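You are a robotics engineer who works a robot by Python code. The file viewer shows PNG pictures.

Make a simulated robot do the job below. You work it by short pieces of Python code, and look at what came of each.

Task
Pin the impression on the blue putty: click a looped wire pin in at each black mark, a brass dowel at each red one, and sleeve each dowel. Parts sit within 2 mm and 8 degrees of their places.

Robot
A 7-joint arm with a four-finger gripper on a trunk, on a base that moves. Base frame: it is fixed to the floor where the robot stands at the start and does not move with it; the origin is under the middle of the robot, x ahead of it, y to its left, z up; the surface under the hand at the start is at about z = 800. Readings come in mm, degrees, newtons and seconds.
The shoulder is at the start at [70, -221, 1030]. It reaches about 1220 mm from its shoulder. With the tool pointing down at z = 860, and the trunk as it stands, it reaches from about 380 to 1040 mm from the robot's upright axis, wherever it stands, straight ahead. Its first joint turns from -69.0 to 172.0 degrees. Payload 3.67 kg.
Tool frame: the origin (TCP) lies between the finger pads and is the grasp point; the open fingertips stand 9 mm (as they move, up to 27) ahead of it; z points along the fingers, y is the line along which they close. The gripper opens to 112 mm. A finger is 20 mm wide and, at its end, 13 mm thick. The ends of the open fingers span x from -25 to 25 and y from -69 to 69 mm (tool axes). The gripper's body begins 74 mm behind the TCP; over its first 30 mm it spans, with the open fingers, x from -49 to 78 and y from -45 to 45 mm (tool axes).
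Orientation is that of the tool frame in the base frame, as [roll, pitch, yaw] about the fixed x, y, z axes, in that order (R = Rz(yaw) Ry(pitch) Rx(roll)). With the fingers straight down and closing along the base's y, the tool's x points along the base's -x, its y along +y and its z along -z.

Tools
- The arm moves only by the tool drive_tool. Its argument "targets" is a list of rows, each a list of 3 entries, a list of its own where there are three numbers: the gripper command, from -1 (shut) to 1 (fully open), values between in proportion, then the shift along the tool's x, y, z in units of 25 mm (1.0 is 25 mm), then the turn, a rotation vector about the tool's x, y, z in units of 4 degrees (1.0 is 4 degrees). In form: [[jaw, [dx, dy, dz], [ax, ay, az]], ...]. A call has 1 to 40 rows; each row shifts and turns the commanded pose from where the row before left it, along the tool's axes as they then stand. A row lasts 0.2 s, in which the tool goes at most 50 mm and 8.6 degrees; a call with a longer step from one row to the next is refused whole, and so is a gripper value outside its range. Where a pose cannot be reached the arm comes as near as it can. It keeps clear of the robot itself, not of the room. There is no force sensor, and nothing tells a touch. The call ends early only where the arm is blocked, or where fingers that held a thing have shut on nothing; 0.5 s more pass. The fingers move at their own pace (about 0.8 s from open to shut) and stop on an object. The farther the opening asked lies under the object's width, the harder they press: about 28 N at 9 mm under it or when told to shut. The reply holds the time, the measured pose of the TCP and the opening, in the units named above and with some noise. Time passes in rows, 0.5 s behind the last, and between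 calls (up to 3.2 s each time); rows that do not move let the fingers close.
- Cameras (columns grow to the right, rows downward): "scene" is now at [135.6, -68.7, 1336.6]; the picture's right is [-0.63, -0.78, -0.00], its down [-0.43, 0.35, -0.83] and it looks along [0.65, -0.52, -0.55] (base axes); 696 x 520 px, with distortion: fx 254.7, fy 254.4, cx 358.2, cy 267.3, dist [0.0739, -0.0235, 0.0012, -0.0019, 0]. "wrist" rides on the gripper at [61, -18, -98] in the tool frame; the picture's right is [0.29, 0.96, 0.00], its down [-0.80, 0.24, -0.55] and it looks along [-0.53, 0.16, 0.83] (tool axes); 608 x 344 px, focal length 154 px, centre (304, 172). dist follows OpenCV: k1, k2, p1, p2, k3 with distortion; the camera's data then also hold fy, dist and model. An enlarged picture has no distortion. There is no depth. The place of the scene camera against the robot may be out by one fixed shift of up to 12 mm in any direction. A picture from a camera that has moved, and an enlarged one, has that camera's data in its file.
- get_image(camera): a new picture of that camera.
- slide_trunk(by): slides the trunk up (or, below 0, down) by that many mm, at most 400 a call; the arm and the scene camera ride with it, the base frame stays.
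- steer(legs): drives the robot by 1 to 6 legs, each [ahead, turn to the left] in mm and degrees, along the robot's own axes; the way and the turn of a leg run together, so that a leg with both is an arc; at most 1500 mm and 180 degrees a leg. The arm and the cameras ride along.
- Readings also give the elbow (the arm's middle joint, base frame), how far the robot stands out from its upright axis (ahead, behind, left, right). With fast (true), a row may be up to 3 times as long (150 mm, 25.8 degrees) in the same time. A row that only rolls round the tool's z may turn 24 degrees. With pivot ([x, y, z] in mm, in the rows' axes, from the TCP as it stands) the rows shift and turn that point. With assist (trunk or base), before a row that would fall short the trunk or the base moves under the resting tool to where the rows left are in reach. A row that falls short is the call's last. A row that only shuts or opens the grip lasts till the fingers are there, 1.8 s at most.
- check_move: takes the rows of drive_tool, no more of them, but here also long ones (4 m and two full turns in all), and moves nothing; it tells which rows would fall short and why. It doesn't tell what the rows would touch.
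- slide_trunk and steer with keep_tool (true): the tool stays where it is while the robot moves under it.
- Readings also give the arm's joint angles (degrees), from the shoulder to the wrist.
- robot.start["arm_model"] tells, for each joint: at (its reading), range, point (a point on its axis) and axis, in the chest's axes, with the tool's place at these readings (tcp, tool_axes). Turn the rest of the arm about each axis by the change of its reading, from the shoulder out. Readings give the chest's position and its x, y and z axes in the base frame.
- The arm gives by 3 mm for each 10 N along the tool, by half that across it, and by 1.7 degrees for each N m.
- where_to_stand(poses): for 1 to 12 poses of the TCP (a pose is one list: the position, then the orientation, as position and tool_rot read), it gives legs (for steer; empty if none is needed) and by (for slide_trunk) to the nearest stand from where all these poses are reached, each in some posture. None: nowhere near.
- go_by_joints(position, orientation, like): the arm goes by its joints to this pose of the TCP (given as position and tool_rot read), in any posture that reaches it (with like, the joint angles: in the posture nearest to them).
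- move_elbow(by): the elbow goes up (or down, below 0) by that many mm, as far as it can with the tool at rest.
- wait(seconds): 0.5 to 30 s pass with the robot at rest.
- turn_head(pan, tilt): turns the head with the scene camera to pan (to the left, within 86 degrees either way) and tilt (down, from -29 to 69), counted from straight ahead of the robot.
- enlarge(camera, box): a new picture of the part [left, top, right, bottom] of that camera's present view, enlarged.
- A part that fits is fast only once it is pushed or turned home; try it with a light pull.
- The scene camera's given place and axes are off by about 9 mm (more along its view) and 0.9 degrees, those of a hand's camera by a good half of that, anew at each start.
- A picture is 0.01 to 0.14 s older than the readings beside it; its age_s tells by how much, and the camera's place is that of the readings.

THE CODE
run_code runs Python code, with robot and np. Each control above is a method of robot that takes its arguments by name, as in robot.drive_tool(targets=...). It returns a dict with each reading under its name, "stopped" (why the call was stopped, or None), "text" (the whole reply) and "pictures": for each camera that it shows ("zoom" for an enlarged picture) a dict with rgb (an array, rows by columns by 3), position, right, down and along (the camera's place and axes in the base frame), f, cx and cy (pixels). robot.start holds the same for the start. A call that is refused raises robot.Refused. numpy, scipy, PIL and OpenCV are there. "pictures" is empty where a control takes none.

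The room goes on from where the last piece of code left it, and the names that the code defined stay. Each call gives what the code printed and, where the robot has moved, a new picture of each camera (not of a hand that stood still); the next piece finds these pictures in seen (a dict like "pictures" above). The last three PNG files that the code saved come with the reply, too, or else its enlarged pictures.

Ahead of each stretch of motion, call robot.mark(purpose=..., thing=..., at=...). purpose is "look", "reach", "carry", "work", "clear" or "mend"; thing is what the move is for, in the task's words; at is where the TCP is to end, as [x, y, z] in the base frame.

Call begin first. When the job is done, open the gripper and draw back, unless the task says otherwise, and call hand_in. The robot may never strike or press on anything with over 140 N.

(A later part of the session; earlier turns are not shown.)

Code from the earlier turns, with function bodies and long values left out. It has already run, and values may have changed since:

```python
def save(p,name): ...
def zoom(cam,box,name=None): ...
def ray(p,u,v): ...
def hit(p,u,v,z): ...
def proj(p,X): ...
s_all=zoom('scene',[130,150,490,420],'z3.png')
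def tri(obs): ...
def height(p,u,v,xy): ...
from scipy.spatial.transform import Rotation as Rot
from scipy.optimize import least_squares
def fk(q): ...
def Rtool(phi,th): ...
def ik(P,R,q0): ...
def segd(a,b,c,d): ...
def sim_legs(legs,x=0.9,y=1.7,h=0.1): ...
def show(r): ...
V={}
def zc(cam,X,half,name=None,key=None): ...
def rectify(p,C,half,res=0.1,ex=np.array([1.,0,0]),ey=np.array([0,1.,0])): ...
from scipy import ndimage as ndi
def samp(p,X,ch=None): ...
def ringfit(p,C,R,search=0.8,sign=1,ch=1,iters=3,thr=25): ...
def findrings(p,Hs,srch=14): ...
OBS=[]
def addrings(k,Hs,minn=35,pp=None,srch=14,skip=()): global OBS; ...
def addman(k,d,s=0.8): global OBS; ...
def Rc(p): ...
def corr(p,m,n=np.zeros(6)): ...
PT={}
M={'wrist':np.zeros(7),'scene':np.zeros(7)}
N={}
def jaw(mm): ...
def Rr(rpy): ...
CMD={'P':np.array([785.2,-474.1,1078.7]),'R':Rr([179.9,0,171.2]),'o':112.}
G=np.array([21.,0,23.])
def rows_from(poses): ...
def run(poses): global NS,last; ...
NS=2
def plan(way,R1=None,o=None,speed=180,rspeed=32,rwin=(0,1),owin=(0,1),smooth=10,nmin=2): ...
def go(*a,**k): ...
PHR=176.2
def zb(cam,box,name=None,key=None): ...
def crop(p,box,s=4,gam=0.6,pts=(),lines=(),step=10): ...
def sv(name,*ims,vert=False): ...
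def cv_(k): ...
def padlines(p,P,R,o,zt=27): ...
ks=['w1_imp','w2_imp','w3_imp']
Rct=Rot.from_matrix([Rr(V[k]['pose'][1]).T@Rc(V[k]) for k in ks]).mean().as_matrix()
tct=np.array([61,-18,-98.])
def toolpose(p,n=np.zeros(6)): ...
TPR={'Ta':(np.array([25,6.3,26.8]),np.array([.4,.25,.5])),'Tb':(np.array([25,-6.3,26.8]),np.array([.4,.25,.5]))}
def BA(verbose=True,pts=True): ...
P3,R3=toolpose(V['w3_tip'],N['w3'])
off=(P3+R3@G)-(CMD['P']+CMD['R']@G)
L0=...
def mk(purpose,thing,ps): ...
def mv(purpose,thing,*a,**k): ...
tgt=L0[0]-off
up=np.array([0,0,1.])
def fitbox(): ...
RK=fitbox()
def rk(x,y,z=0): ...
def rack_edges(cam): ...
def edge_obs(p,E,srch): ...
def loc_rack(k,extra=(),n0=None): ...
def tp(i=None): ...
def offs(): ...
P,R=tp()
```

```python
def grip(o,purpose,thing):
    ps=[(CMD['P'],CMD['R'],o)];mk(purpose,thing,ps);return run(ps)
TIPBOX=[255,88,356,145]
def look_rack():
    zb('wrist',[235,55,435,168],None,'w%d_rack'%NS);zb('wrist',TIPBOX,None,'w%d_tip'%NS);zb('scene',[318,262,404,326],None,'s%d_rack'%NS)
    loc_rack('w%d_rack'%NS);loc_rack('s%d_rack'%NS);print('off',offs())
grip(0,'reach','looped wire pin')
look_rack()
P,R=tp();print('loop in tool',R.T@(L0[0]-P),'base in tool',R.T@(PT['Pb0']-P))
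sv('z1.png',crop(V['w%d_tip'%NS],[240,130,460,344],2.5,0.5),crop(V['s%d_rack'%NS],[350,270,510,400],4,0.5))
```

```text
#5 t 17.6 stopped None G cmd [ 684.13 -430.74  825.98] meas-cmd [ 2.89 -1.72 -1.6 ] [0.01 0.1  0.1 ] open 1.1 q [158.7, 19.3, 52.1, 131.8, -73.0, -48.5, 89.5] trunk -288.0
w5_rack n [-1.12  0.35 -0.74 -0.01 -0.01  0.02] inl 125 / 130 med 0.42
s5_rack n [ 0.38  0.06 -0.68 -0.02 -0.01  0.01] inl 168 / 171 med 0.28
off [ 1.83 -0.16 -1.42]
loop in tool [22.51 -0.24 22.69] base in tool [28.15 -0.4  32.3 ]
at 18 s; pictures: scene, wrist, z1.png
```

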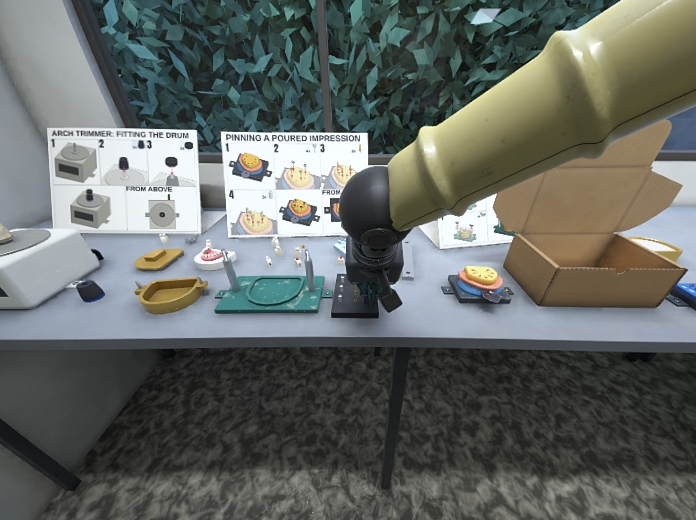

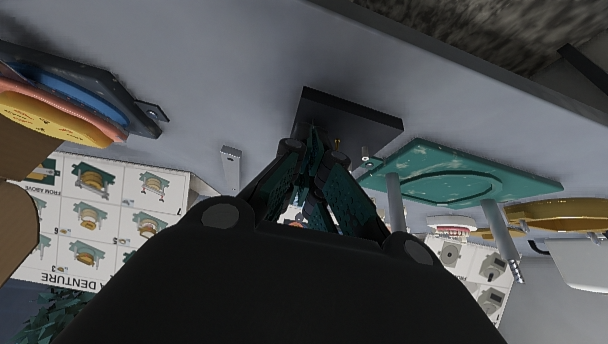

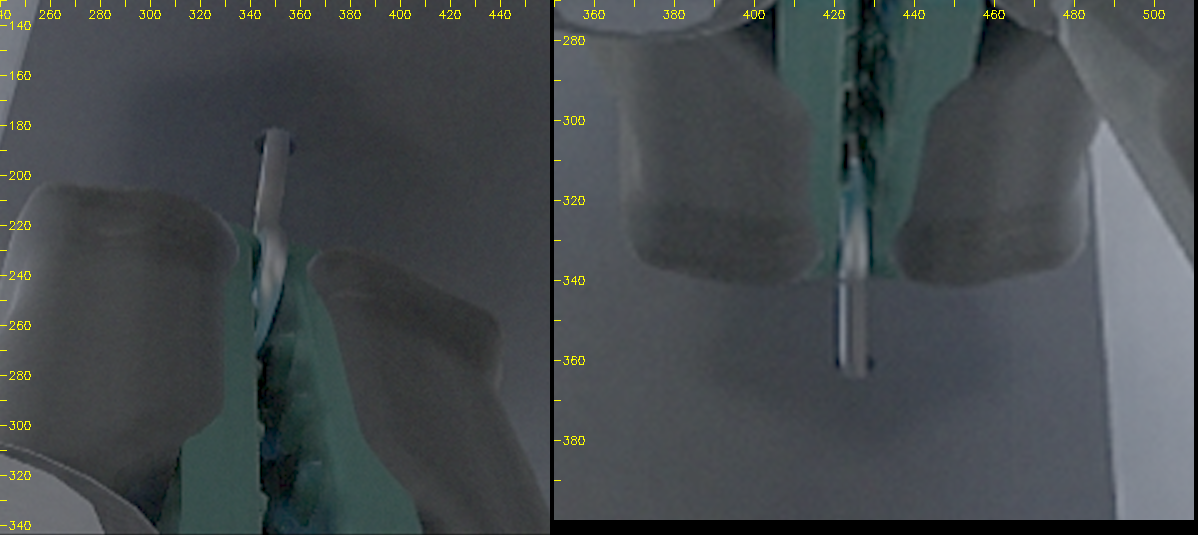

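```python
PHI=86.2
Hs=np.array([PT['H%d'%i] for i in range(7)])
def gc(): return CMD['P']+CMD['R']@G
def loc_imp(k,skip=(),minn=28):
    p=V[k];m=M[p['cam']];s_=k.split('_')[0];n=np.zeros(6)
    for it in range(2):
        addrings(k,Hs,minn,corr(p,m,n),5 if it==0 else 1,skip) if it else quiet(addrings,k,Hs,minn-6,corr(p,m,n),5,skip)
        o=[a for a in OBS if a[0]==k and a[1][0]=='H'];X=np.array([PT[a[1]] for a in o]);q=np.array([a[2:5] for a in o])
        s=least_squares(lambda n:np.r_[((proj(corr(p,m,n),X)-q[:,:2])/q[:,2:]).ravel(),n/([1,1,1,.04,.04,.04] if p['cam']=='wrist' else [.3,.3,.3,.02,.02,.02])],n,loss='soft_l1',f_scale=2);n=s.x
    N[s_]=n;print('  n',n,'rings',len(o),'rms',np.sqrt((s.fun[:-6]**2).mean()).round(2))
import io,contextlib
def quiet(f,*a,**k):
    with contextlib.redirect_stdout(io.StringIO()): return f(*a,**k)
def look_imp(skip=(),sskip=()):
    zb('wrist',[250,66,385,142],None,'w%d_imp'%NS);zb('wrist',TIPBOX,None,'w%d_tip'%NS);zb('scene',[448,240,516,291],None,'s%d_imp'%NS)
    for k,sk in (('w%d_imp'%NS,skip),('s%d_imp'%NS,sskip)):
        try: loc_imp(k,sk)
        except Exception as e: print(k,'failed',repr(e));N[k.split('_')[0]]=np.zeros(6)
    print('off',offs())
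g=gc();tgt=Hs[0]+[0,0,32]
ps=plan([g+[0,0,85],tgt+[0,0,35],tgt],Rtool(PHI,30),rwin=(0.2,0.92),rspeed=40)
print(len(ps),[ (p+r@G).round(0) for p,r,o in ps]);print(robot.check_move(targets=rows_from(ps))['text'])
```

```text
21 [array([ 684., -431.,  828.]), array([ 684., -431.,  833.]), array([ 684., -431.,  841.]), array([ 684., -431.,  853.]), array([ 684., -431.,  867.]), array([ 685., -435.,  884.]), array([ 689., -449.,  896.]), array([ 695., -467.,  904.]), array([ 701., -488.,  909.]), array([ 707., -510.,  912.]), array([ 714., -532.,  913.]), array([ 720., -554.,  913.]), array([ 727., -575.,  913.]), array([ 732., -596.,  913.]), array([ 738., -614.,  911.]), array([ 743., -630.,  909.]), array([ 746., -643.,  905.]), array([ 748., -649.,  896.]), array([ 748., -649.,  887.]), array([ 748., -649.,  882.]), array([ 748., -649.,  880.])]
every row is in reach
at 18 s; pictures: scene, wrist
```

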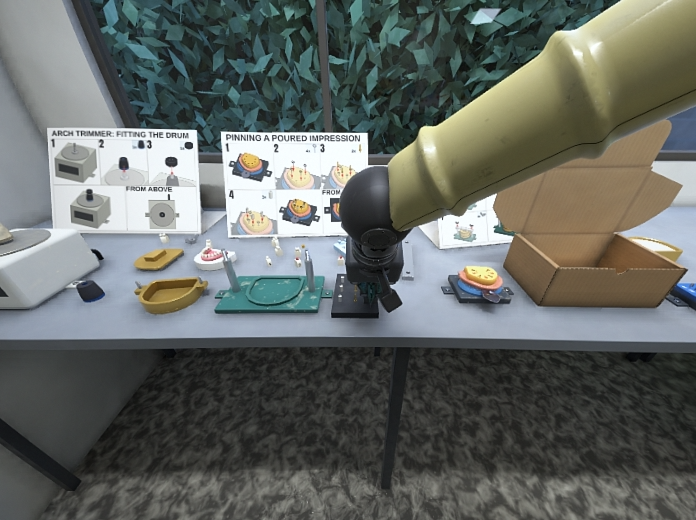

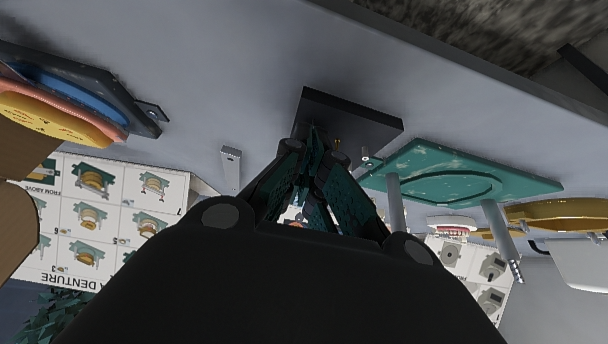

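```python
mk('carry','looped wire pin',ps);run(ps)
look_imp()
sv('z1.png',crop(V['w%d_imp'%NS],[0,0,608,344],1.6,0.8,step=20))
sv('z2.png',crop(V['s%d_imp'%NS],[100,80,560,480],2,0.8,step=20))
```

```text
#6 t 22.2 stopped None G cmd [ 748.09 -648.96  880.29] meas-cmd [0.75 1.43 0.19] [-0.29  0.11  0.25] open 1.1 q [154.5, 23.1, 40.0, 111.5, -58.0, -88.7, 138.7] trunk -288.0
w6_imp [(2.67, 54), (3.01, 55), (2.66, 55), (3.0, 55), (2.65, 53), (2.98, 34), None]
  n [ 0.45  0.7  -0.53 -0.    0.01  0.02] rings 6 rms 0.42
s6_imp [(2.67, 55), (3.01, 53), (2.67, 53), (3.01, 52), (2.67, 53), (3.02, 55), (2.66, 55)]
  n [-0.   -0.01  0.01 -0.   -0.   -0.  ] rings 7 rms 0.11
off [ 2.34  1.32 -0.81]
at 22 s; pictures: scene, wrist, z1.png, z2.png
```

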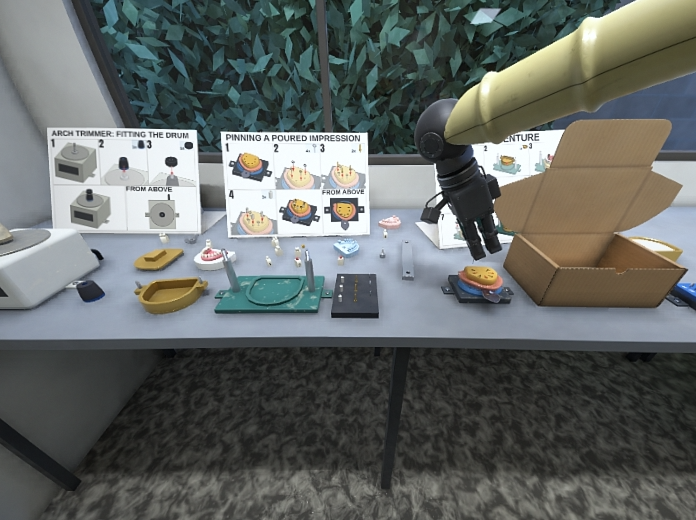

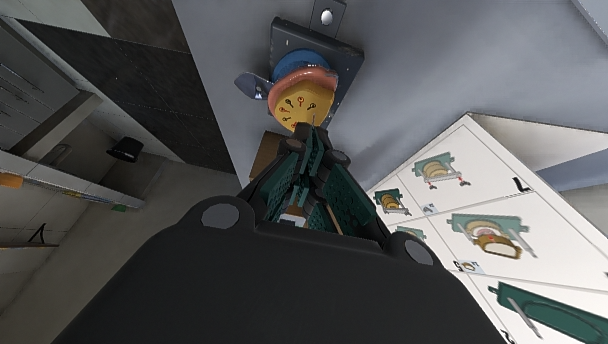

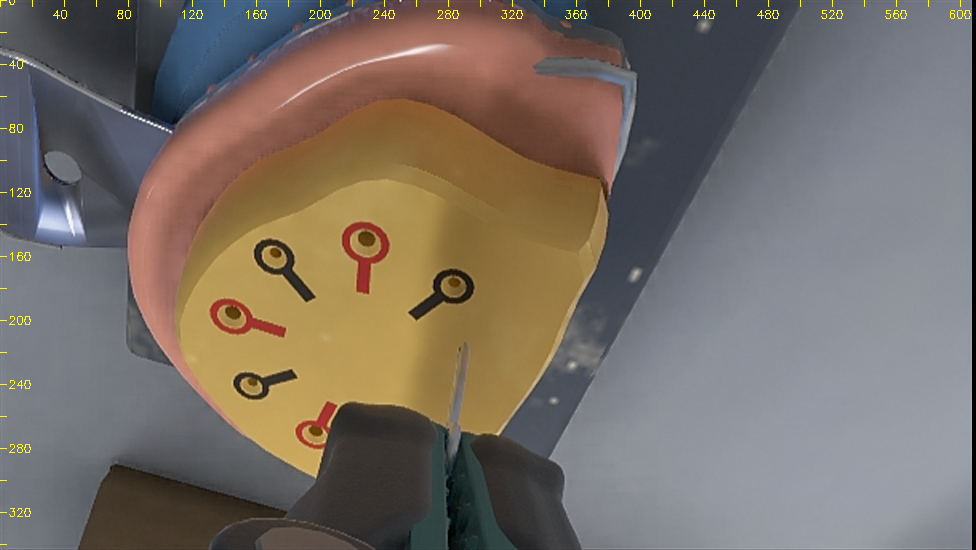

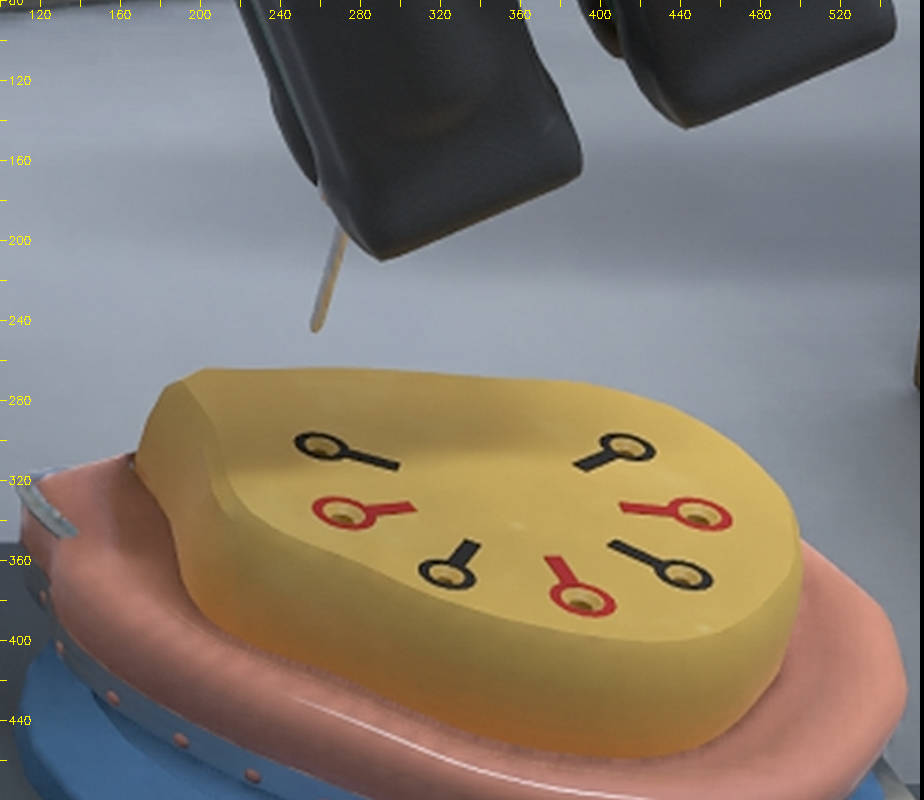

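```python
sv('z1.png',crop(V['w6_tip'],[310,135,400,245],6,0.7),crop(V['s6_imp'],[230,165,310,260],7,0.9))
X,e=tri([(cv_('w6_imp'),290,217),(cv_('s6_imp'),258,243)]);P,R=tp();print(X,e,X-Hs[0],R.T@(X-P))
print('pred',P+R@np.array([28.15,-0.2,32.4])-Hs[0])
```

```text
[ 750.48 -646.23  861.47] [0.01, 0.01] [ 2.39  2.73 13.17] [31.31 -0.04 37.85]
pred [ 2.23  2.76 19.47]
at 22 s; pictures: z1.png
```

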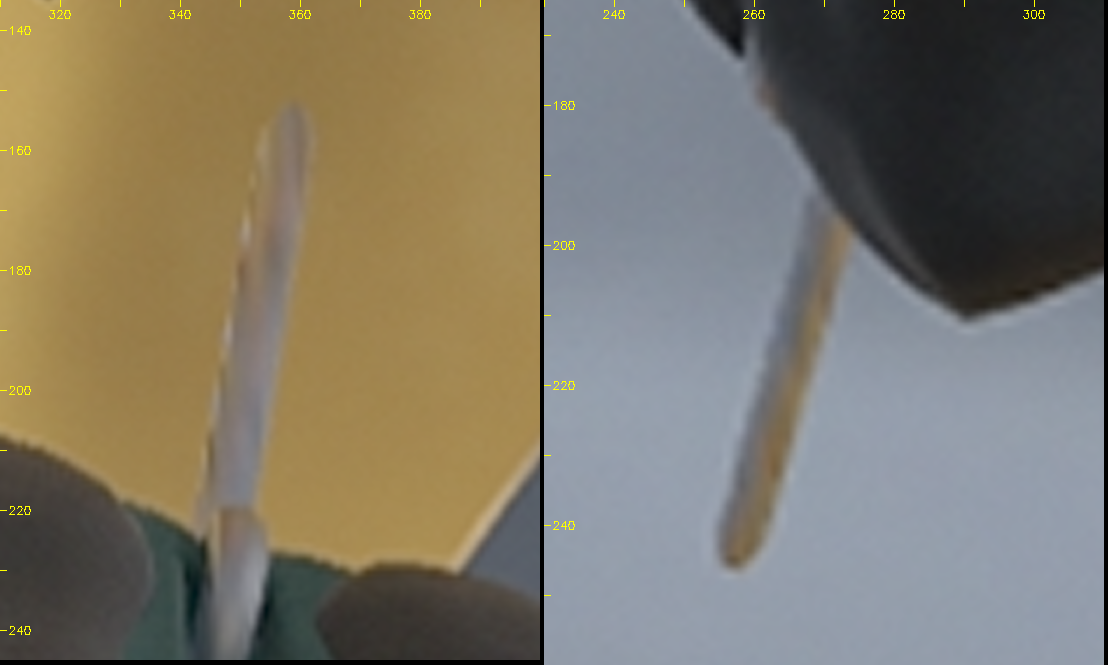

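```python
AX=np.array([np.sin(np.radians(30)),0,np.cos(np.radians(30))])
TIP=R.T@(X-P)+0.6*AX
def tipw():
    P,R=tp();return P+R@TIP
def view_ins(h,L=12,rad=0.0):
    P,R=tp();t=P+R@TIP;print('tip - hole',t-Hs[h])
    ims=[]
    for k,hw,s in (('w%d_tip'%NS,60,4),('s%d_imp'%NS,60,4)):
        p=cv_(k);c=proj(p,Hs[h]+[0,0,4]).round().astype(int)
        ims.append(crop(V[k],[c[0]-hw,c[1]-hw,c[0]+hw,c[1]+hw],s,0.8,pts=[proj(p,t),proj(p,t-L*(R@AX))]))
    sv('z1.png',*ims)
d=Hs[0]+[0,0,1.5]-tipw();g=gc()
mv('carry','looped wire pin',[g+d+[0,0,5],g+d],speed=25)
look_imp(skip=(0,));view_ins(0,8)
```

```text
#7 t 23.4 stopped None G cmd [ 745.7  -651.68  869.22] meas-cmd [0.14 1.35 0.06] [-0.19  0.1   0.25] open 1.1 q [154.3, 23.2, 39.4, 112.5, -58.4, -87.6, 139.2] trunk -288.0
w7_imp [(2.67, 48), (3.02, 55), (2.67, 54), (3.0, 56), (2.64, 55), (2.94, 22), None]
  n [ 0.29  0.29 -0.97 -0.    0.    0.02] rings 4 rms 0.52
s7_imp [(2.66, 56), (3.02, 56), (2.67, 54), (3.01, 52), (2.66, 54), (3.02, 56), (2.67, 54)]
  n [ 0.   -0.01  0.03 -0.   -0.   -0.  ] rings 7 rms 0.13
off [2.2  1.81 0.11]
tip - hole [-0.17  0.55  2.42]
at 23 s; pictures: scene, wrist, z1.png
```

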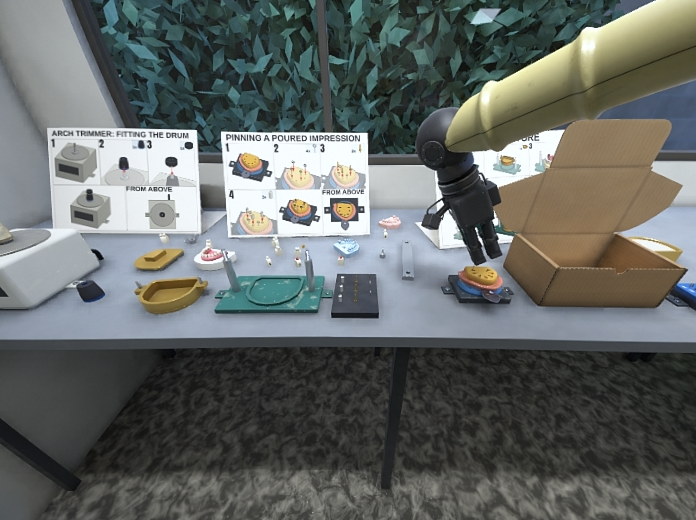

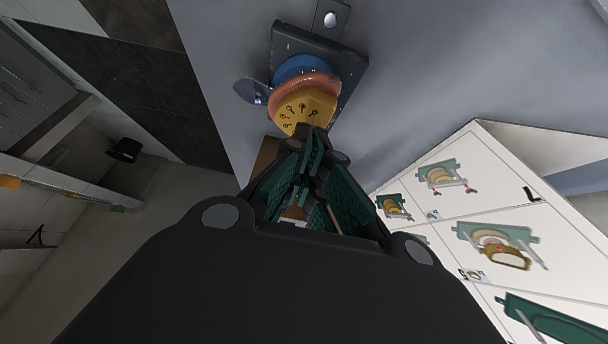

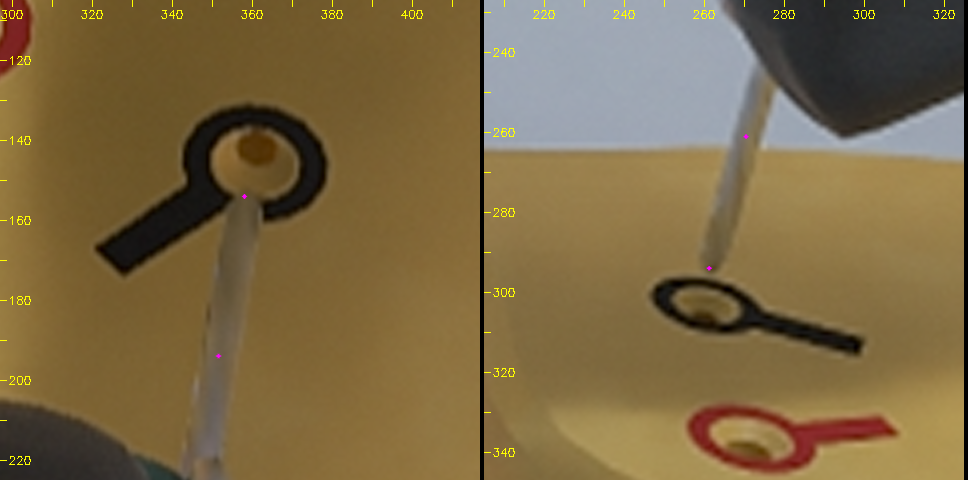

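```python
g=gc();d=np.array([0.15,-0.45,-9.3])
mv('work','looped wire pin',[g+[d[0],d[1],-1.5],g+d],speed=14)
look_imp();view_ins(0,8)
```

```text
#8 t 24.9 stopped None G cmd [ 745.85 -652.13  859.92] meas-cmd [-0.51  1.    1.96] [-0.2   0.01  0.3 ] open 1.1 q [154.0, 23.1, 39.0, 112.9, -58.7, -86.8, 139.6] trunk -288.0
w8_imp [(2.67, 49), (3.01, 55), (2.66, 53), (3.0, 55), (2.65, 54), (3.14, 14), None]
  n [ 2.08  2.45 -1.89 -0.    0.01  0.01] rings 5 rms 0.61
s8_imp [(2.66, 52), (3.02, 55), (2.67, 53), (3.02, 54), (2.65, 52), (3.02, 55), (2.66, 51)]
  n [ 0.03  0.03  0.02  0.   -0.    0.  ] rings 7 rms 0.14
off [2.17 1.8  1.86]
tip - hole [ 0.    0.08 -5.13]
at 25 s; pictures: scene, wrist, z1.png
```

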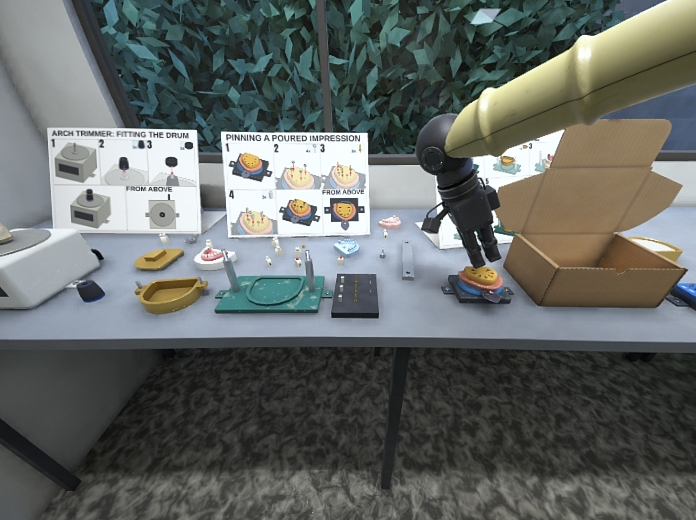

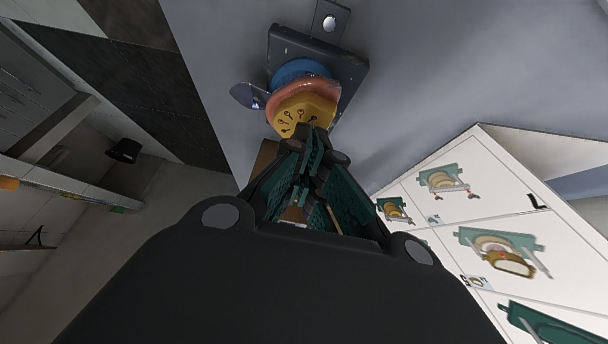

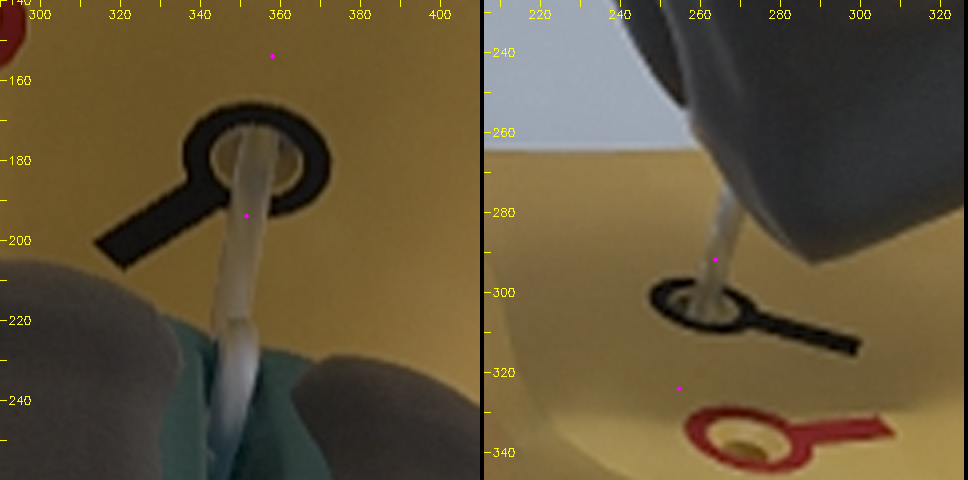

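```python
mv('work','looped wire pin',[gc()+[0,0,-3]],speed=10)
look_imp();view_ins(0,8)
```

```text
#9 t 25.6 stopped None G cmd [ 745.85 -652.13  856.92] meas-cmd [1.49 1.   2.66] [-0.4   0.03  0.3 ] open 1.1 q [153.6, 23.4, 39.4, 113.1, -59.2, -87.0, 140.1] trunk -288.0
w9_imp [(2.67, 49), (3.01, 55), (2.66, 53), (3.0, 55), (2.65, 51), None, None]
  n [ 1.79  1.81 -1.05 -0.01  0.02  0.02] rings 5 rms 0.66
s9_imp [(2.67, 48), (3.02, 54), (2.67, 52), (3.02, 54), (2.65, 56), (3.0, 54), (2.68, 52)]
  n [ 0.1   0.13  0.02  0.   -0.    0.01] rings 7 rms 0.19
off [2.2  1.74 2.25]
tip - hole [ 0.03 -0.03 -7.75]
at 26 s; pictures: scene, wrist, z1.png
```

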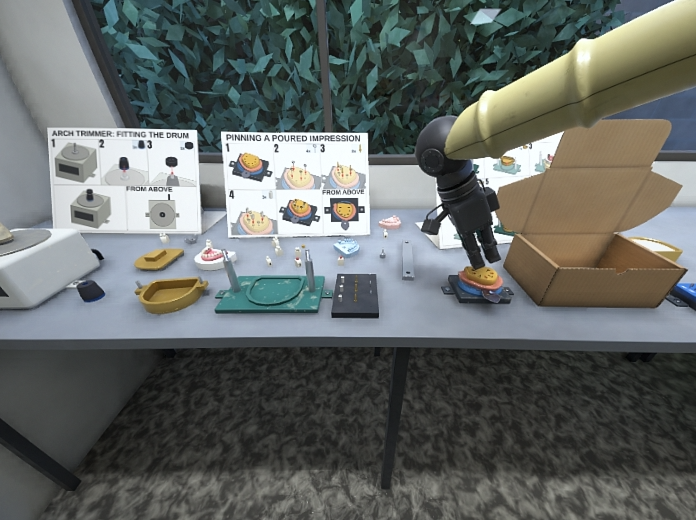

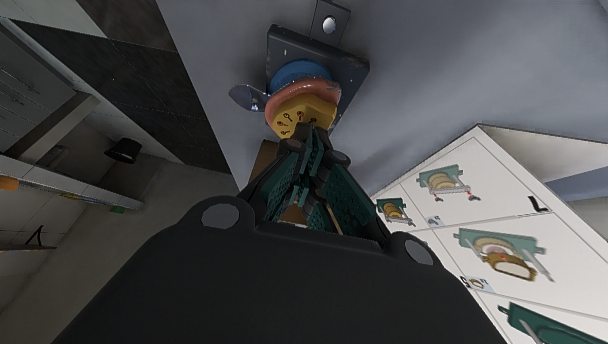

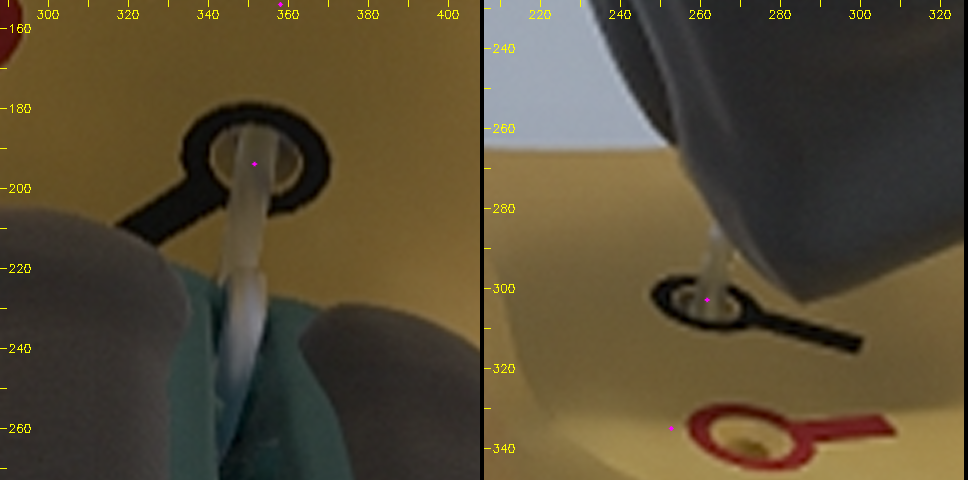

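```python
mv('work','looped wire pin',[gc()+[0,0,-2.5]],speed=10)
look_imp();view_ins(0,8)
```

```text
#10 t 26.1 stopped None G cmd [ 745.85 -652.13  854.42] meas-cmd [1.39 1.   4.86] [-0.11 -0.08  0.15] open 1.1 q [153.6, 23.4, 39.3, 113.1, -59.2, -86.9, 140.2] trunk -288.0
w10_imp [(2.67, 48), (3.0, 54), (2.67, 52), (3.0, 55), (2.65, 53), None, None]
  n [ 1.71  1.73 -0.9  -0.01  0.02  0.03] rings 5 rms 0.65
s10_imp [(2.67, 48), (3.01, 53), (2.67, 53), (3.02, 54), (2.68, 52), (3.01, 55), (2.67, 53)]
  n [ 0.03  0.03 -0.02  0.   -0.    0.  ] rings 7 rms 0.13
off [2.2  1.69 4.47]
tip - hole [ 0.06 -0.06 -8.03]
at 26 s; pictures: scene, wrist, z1.png
```

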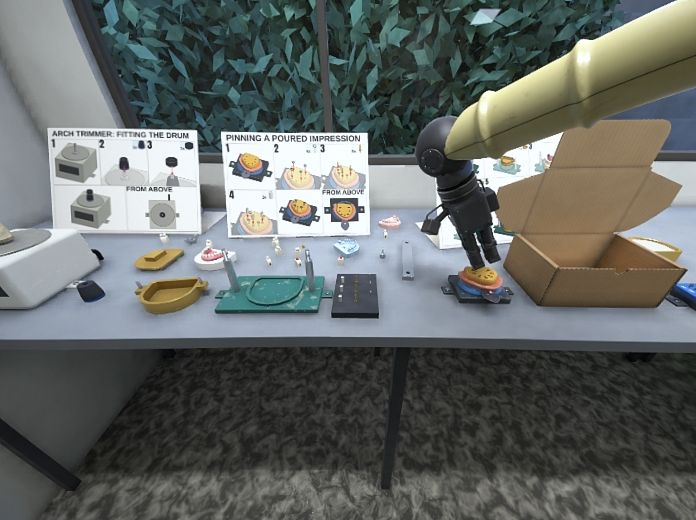

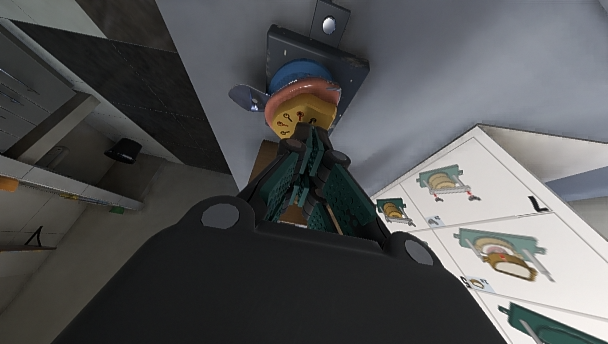

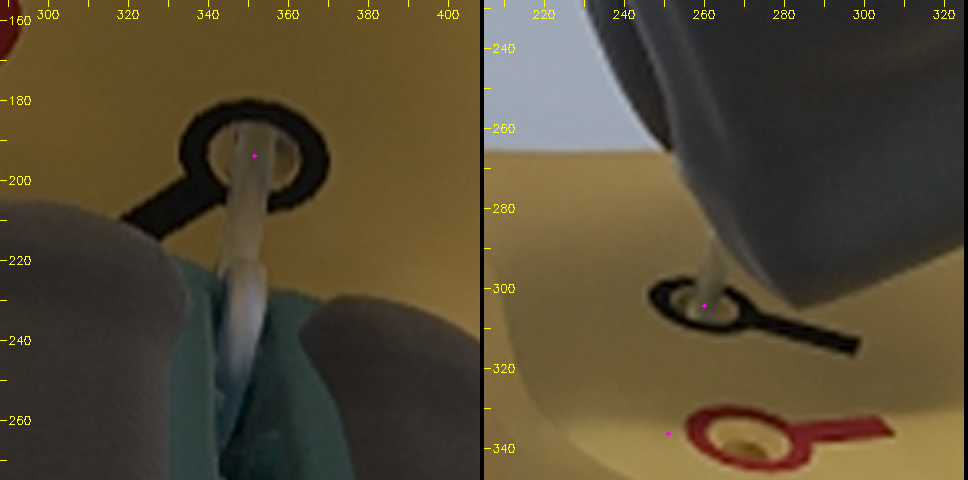

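```python
mv('work','looped wire pin',[gc()+[0,0,5.7]],speed=16)
look_imp();view_ins(0,8)
```

```text
#11 t 26.7 stopped None G cmd [ 745.85 -652.13  860.12] meas-cmd [ 1.59  1.   -0.64] [-0.2   0.01  0.4 ] open 1.1 q [153.7, 23.3, 39.2, 113.1, -58.9, -86.9, 139.9] trunk -288.0
w11_imp [(2.67, 48), (3.01, 55), (2.66, 53), (3.01, 55), (2.65, 53), None, None]
  n [ 1.46  0.78 -0.47 -0.01  0.02  0.02] rings 5 rms 0.72
s11_imp [(2.65, 49), (3.03, 54), (2.67, 53), (3.01, 53), (2.65, 54), (3.01, 54), (2.67, 52)]
  n [ 0.06  0.08 -0.02  0.   -0.    0.  ] rings 7 rms 0.14
off [ 2.23  1.72 -1.03]
tip - hole [ 0.04  0.01 -7.82]
at 27 s; pictures: scene, wrist, z1.png
```

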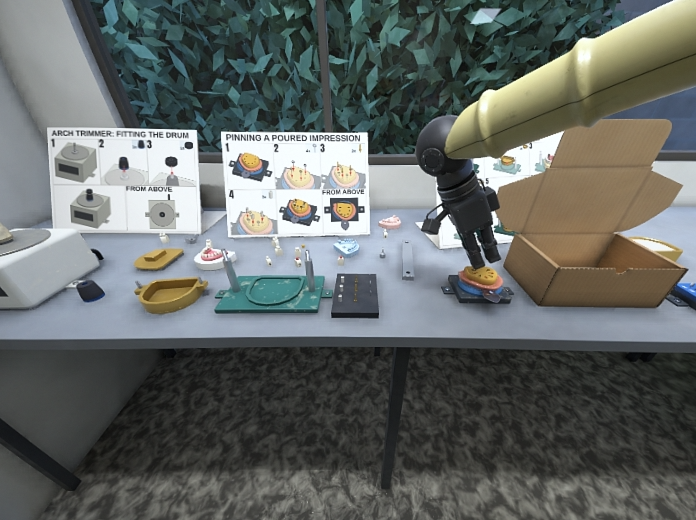

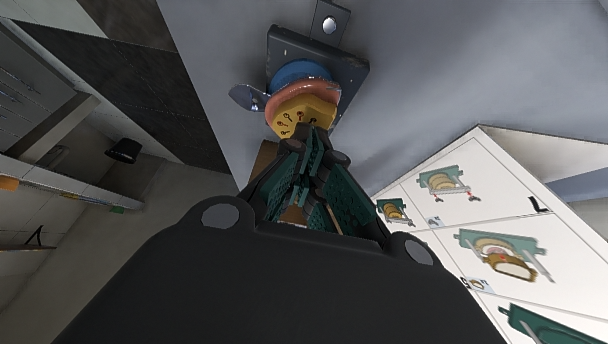

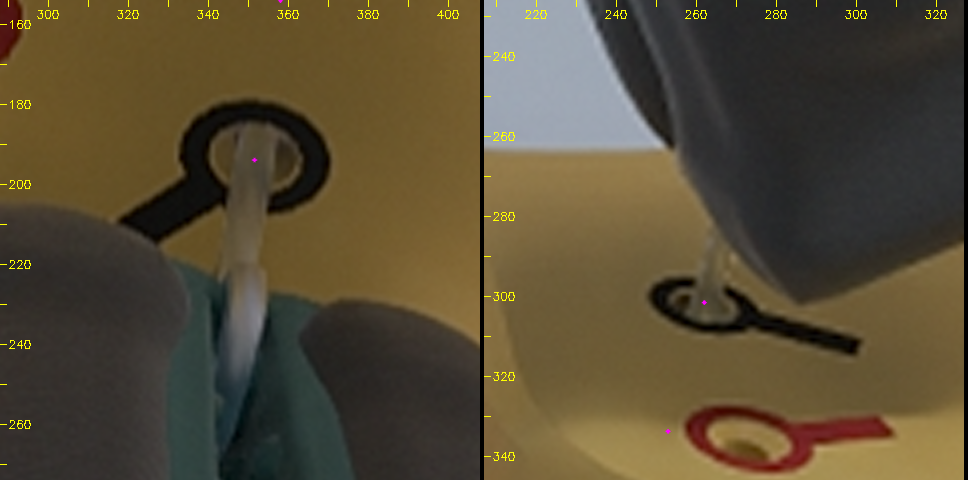

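```python
grip(11,'clear','looped wire pin')
PIN=[rk(x,-30,0) for x in(-48,-16,16,48)];DOW=[rk(x,0,0) for x in(-32,0,32)];SLV=[rk(x,30,0) for x in(-32,0,32)]
OFFR=np.array([1.3,-0.6,-1.2])
g=gc();tgt=PIN[1]+[0,0,11+16]-OFFR
mv('reach','looped wire pin',[g+[0,0,45],tgt+[0,0,50],tgt],Rtool(PHR,30),rwin=(0.17,0.92),rspeed=40)
look_rack()
zb('scene',[448,240,516,291],None,'s%d_imp'%NS)
def view_pick(X,hw=70):
    ims=[]
    for k,s in (('w%d_tip'%NS,3),('s%d_rack'%NS,3)):
        p=cv_(k);c=proj(p,X[0]*0.5+X[-1]*0.5).round().astype(int)
        ims.append(crop(V[k],[c[0]-hw,c[1]-hw,c[0]+hw,c[1]+hw],s,0.55,pts=[proj(p,x) for x in X]))
    return ims
sv('z1.png',*view_pick([PIN[1],PIN[1]+11*up]),crop(V['s%d_imp'%NS],[220,200,480,410],2,0.9,step=20))
```

```text
#12 t 27.5 stopped None G cmd [ 745.85 -652.13  860.12] meas-cmd [0.29 1.   0.56] [-0.1   0.01  0.4 ] open 10.9 q [153.8, 23.4, 39.2, 113.0, -58.9, -87.0, 139.8] trunk -288.0
#13 t 31.7 stopped None G cmd [ 714.97 -432.62  841.14] meas-cmd [ 0.86 -0.14 -0.25] [-0.18 -0.09 -0.  ] open 10.9 q [146.0, 26.2, 63.6, 127.8, -79.4, -62.8, 89.5] trunk -288.0
w13_rack n [-0.13  0.58 -0.9   0.   -0.02 -0.  ] inl 124 / 124 med 0.3
s13_rack n [ 0.42  0.03 -0.88 -0.03 -0.03  0.01] inl 210 / 211 med 0.36
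off [ 1.26 -0.48 -0.87]
at 32 s; pictures: scene, wrist, z1.png
```

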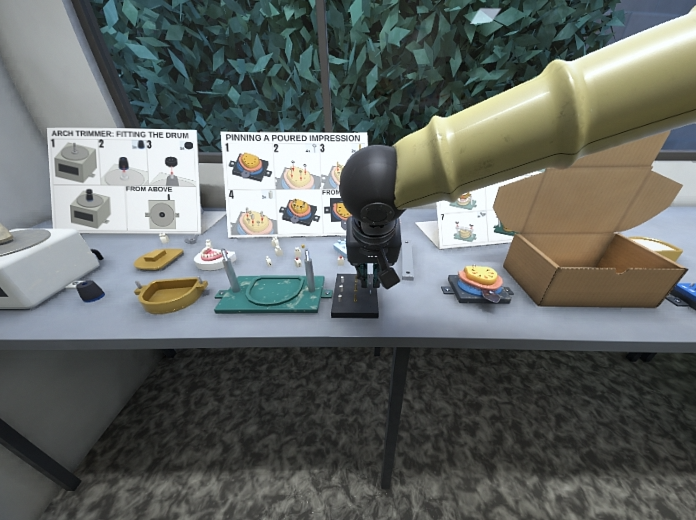

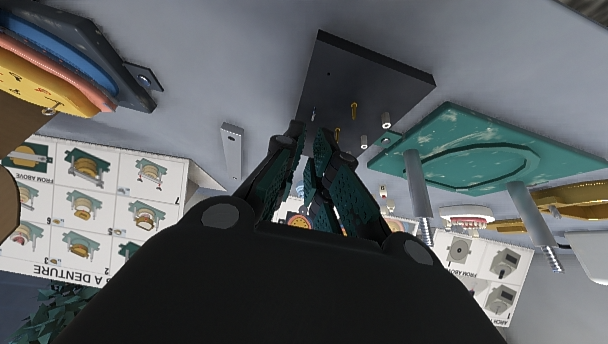

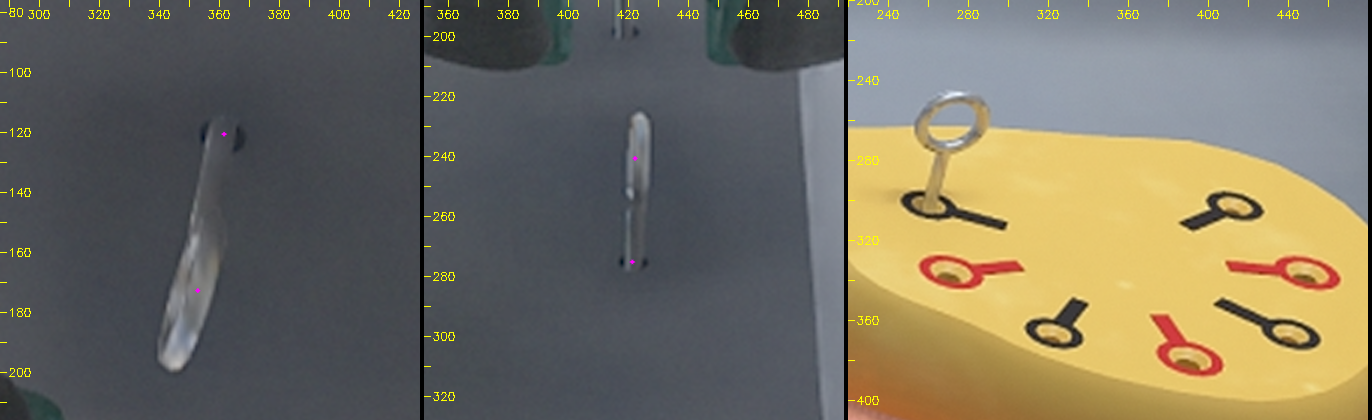

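```python
def pick(X,Gt,thing):
    P,R=tp();d=np.array(X)-(P+R@np.array(Gt));g=gc()
    ps=plan([g+d+[0,0,9],g+d],speed=35);ps+=[ps[-1],(ps[-1][0],ps[-1][1],0)];mk('reach',thing,ps);run(ps)
    look_rack()
pick(PIN[1]+[0,-0.1,11],[22,0,23],'looped wire pin')
P,R=tp();BASE=R.T@(PIN[1]-P);print('base in tool',BASE)
sv('z1.png',*view_pick([PIN[1],PIN[1]+11*up]))
```

```text
#14 t 33.3 stopped None G cmd [ 715.87 -432.9   825.31] meas-cmd [ 0.66 -0.56 -0.03] [-0.18 -0.09 -0.1 ] open 1.3 q [145.4, 25.6, 62.4, 128.6, -81.1, -61.6, 91.0] trunk -288.0
w14_rack n [-1.72  1.33  0.34 -0.01 -0.02  0.04] inl 123 / 128 med 0.48
s14_rack n [ 0.37  0.04 -0.87 -0.02 -0.02  0.01] inl 197 / 201 med 0.33
off [ 1.5  -0.6  -0.92]
base in tool [27.71  0.22 32.36]
at 33 s; pictures: scene, wrist, z1.png
```

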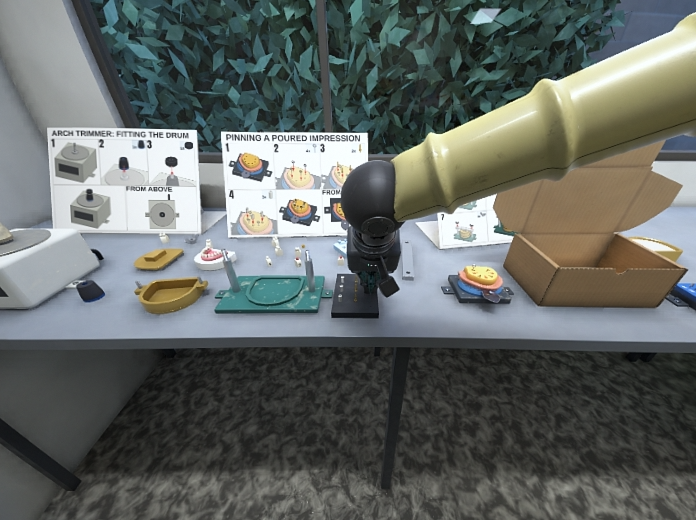

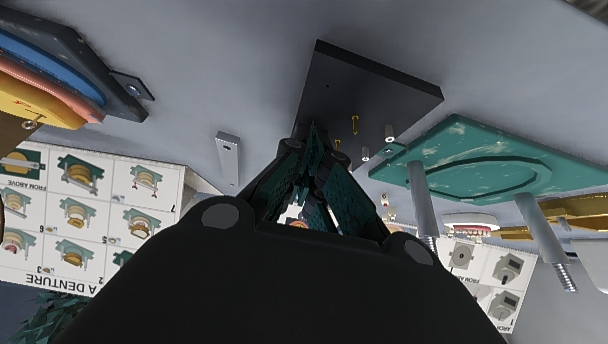

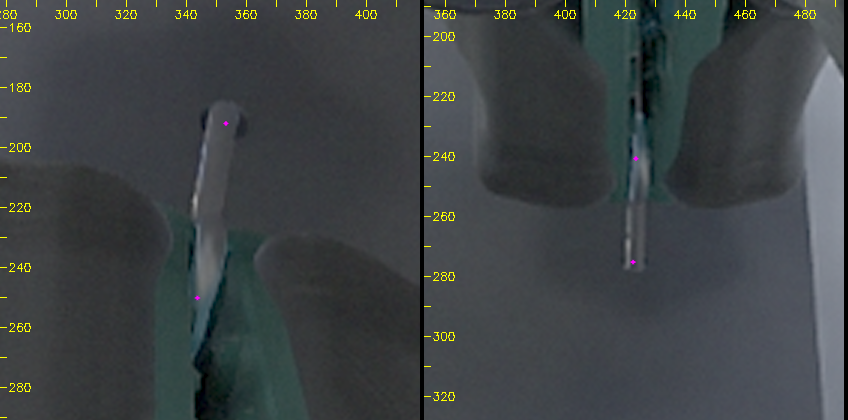

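```python
zb('scene',[440,110,700,305],'z1.png','s14_box')
s_all['cam']='scene';V['s0_all']=s_all
sv('z2.png',crop(s_all,[450,20,630,220],3,0.9))
```

```text
Traceback (most recent call last):
  File "code30", line 2, in <module>
    zb('scene',[440,110,700,305],'z1.png','s14_box')
    ~~^^^^^^^^^^^^^^^^^^^^^^^^^^^^^^^^^^^^^^^^^^^^^^
  File "code14", line 3, in zb
    z=zoom(cam,box,name);z['pose']=(np.array(last['position']),np.array(last['tool_rot']));z['cam']=cam;z['cmd']=dict(CMD)
  File "code1", line 8, in zoom
    r=robot.enlarge(camera=cam,box=box)
Refused: 700 is not a number from 0 to 696
at 33 s; pictures: none, as the robot has not moved
```

```python
zb('scene',[440,112,696,304],'z1.png','s14_box')
s_all['cam']='scene';V['s0_all']=s_all
sv('z2.png',crop(s_all,[450,20,630,220],3,0.9))
```

```text
at 33 s; pictures: z1.png, z2.png
```

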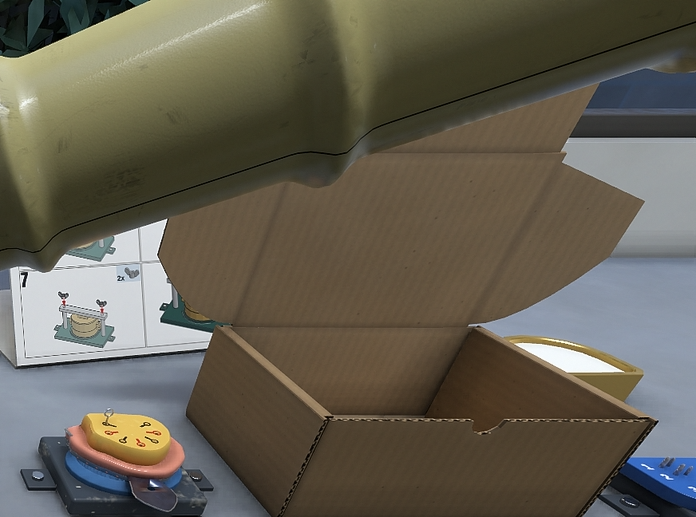

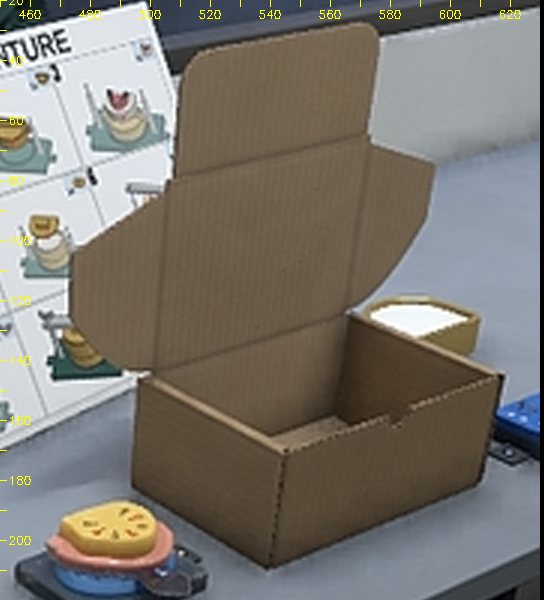

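```python
A,B=cv_('s0_all'),cv_('s14_box')
for n,a,b in [('front top',(543,171),(326,419)),('rear top',(498,145),(222,326)),('rear R top',(567,124),(476,326)),('lid R top',(573.5,65),(566,152)),('flap R',(595,75),(644,201))]:
    print(n,*tri([(A,*a),(B,*b)]))
fl=min([tri([(A,473.5,v),(B,158,255)]) for v in range(104,128,2)],key=lambda t:t[1][0]);print('flap L',fl)
OFFI=np.array([2.2,1.7,0.0])
def carry(h,phi,thing,z=5,off=None,th=30):
    R1=Rtool(phi,th);g=gc();tgt=Hs[h]+[0,0,z]-R1@(TIP-G)-(OFFI if off is None else off)
    top=max(tgt[2]+32,905)
    mv('carry',thing,[[g[0],g[1],top],[tgt[0],tgt[1],top+3],tgt],R1,rwin=(0.2,0.9),rspeed=40,nmin=14)
if fl[0][0]>815:
    TIP=BASE+6.95*AX;TIP[1]=0
    carry(6,PHI,'looped wire pin');look_imp();view_ins(6,8)
```

```text
front top [ 710.71 -785.6   871.92] [0.0, 0.0]
rear top [ 832.79 -775.84  887.16] [0.9, 0.9]
rear R top [ 821.04 -987.59  886.4 ] [0.41, 0.41]
lid R top [ 816.87 -974.28 1026.94] [0.1, 0.1]
flap R [  813.03 -1053.57   991.38] [0.15, 0.15]
flap L (array([ 831.35, -701.63,  950.41]), [0.07, 0.07])
#15 t 38.0 stopped None G cmd [ 744.   -683.01  871.68] meas-cmd [ 0.34  0.48 -0.3 ] [-0.11 -0.08  0.25] open 1.3 q [154.4, 26.7, 38.7, 113.0, -61.2, -88.8, 138.0] trunk -288.0
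w15_imp [(2.68, 47), (3.02, 33), (2.67, 54), (3.01, 54), (2.66, 54), (3.0, 55), (2.66, 54)]
  n [ 0.38  1.3  -0.19 -0.    0.02  0.02] rings 7 rms 0.59
s15_imp [(2.67, 48), (3.0, 53), (2.66, 52), (3.02, 54), (2.68, 54), (3.01, 55), (2.66, 53)]
  n [ 0.02  0.06 -0.04  0.    0.    0.  ] rings 7 rms 0.16
off [ 2.7   1.56 -1.21]
tip - hole [ 0.55 -0.22  3.79]
at 38 s; pictures: scene, wrist, z1.png
```

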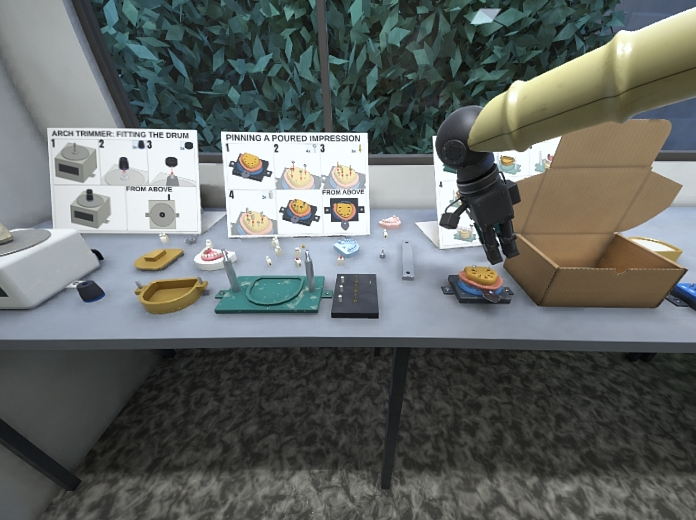

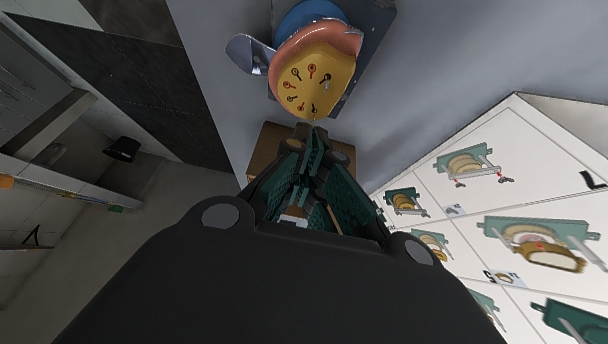

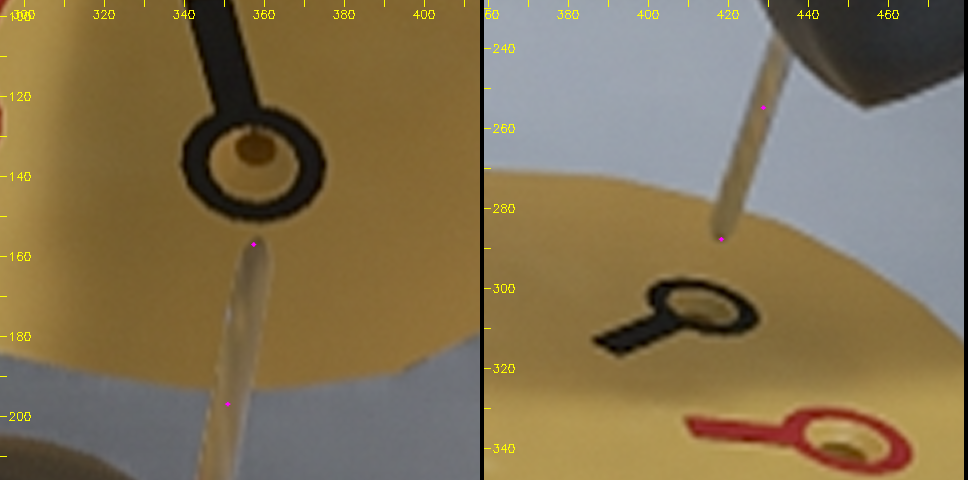

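```python
def zfor(h,tipz): return Hs[h][2]+tipz-(CMD['R']@(TIP-G))[2]
def insert(h,dxy,depth,give,thing,z0=0.0,lead=2.5):
    g=gc();e=np.array([g[0]+dxy[0],g[1]+dxy[1],zfor(h,-depth)-give-z0])
    mv('work',thing,[[e[0],e[1],g[2]-lead*0.6],[e[0],e[1],g[2]-lead*1.4],e],speed=16)
    quiet(look_imp);print('off',offs(),'tip-hole',tipw()-Hs[h]);return (tipw()-Hs[h])[2]
def pull(h,by,thing):
    mv('work',thing,[gc()+[0,0,by]],speed=16)
    quiet(look_imp);print('off',offs(),'tip-hole',tipw()-Hs[h]);return (tipw()-Hs[h])[2]
z=insert(6,[-0.62,0.05],8,4.0,'looped wire pin')
if z<-7.5: pull(6,5.3,'looped wire pin')
view_ins(6,8)
```

```text
#16 t 40.0 stopped None G cmd [ 743.38 -682.96  854.68] meas-cmd [-0.14 -0.77  5.3 ] [-0.02 -0.35  0.1 ] open 1.3 q [154.0, 26.5, 38.0, 113.8, -61.6, -87.4, 138.9] trunk -288.0
off [2.69 1.25 3.97] tip-hole [-0.   -0.47 -8.03]
#17 t 40.7 stopped None G cmd [ 743.38 -682.96  859.98] meas-cmd [-0.34 -0.97  0.4 ] [-0.02 -0.26  0.25] open 1.3 q [154.0, 27.0, 38.5, 113.8, -61.7, -87.8, 138.9] trunk -288.0
off [ 2.51  1.25 -0.95] tip-hole [-0.25 -0.35 -7.64]
tip - hole [-0.25 -0.35 -7.64]
at 41 s; pictures: scene, wrist, z1.png
```

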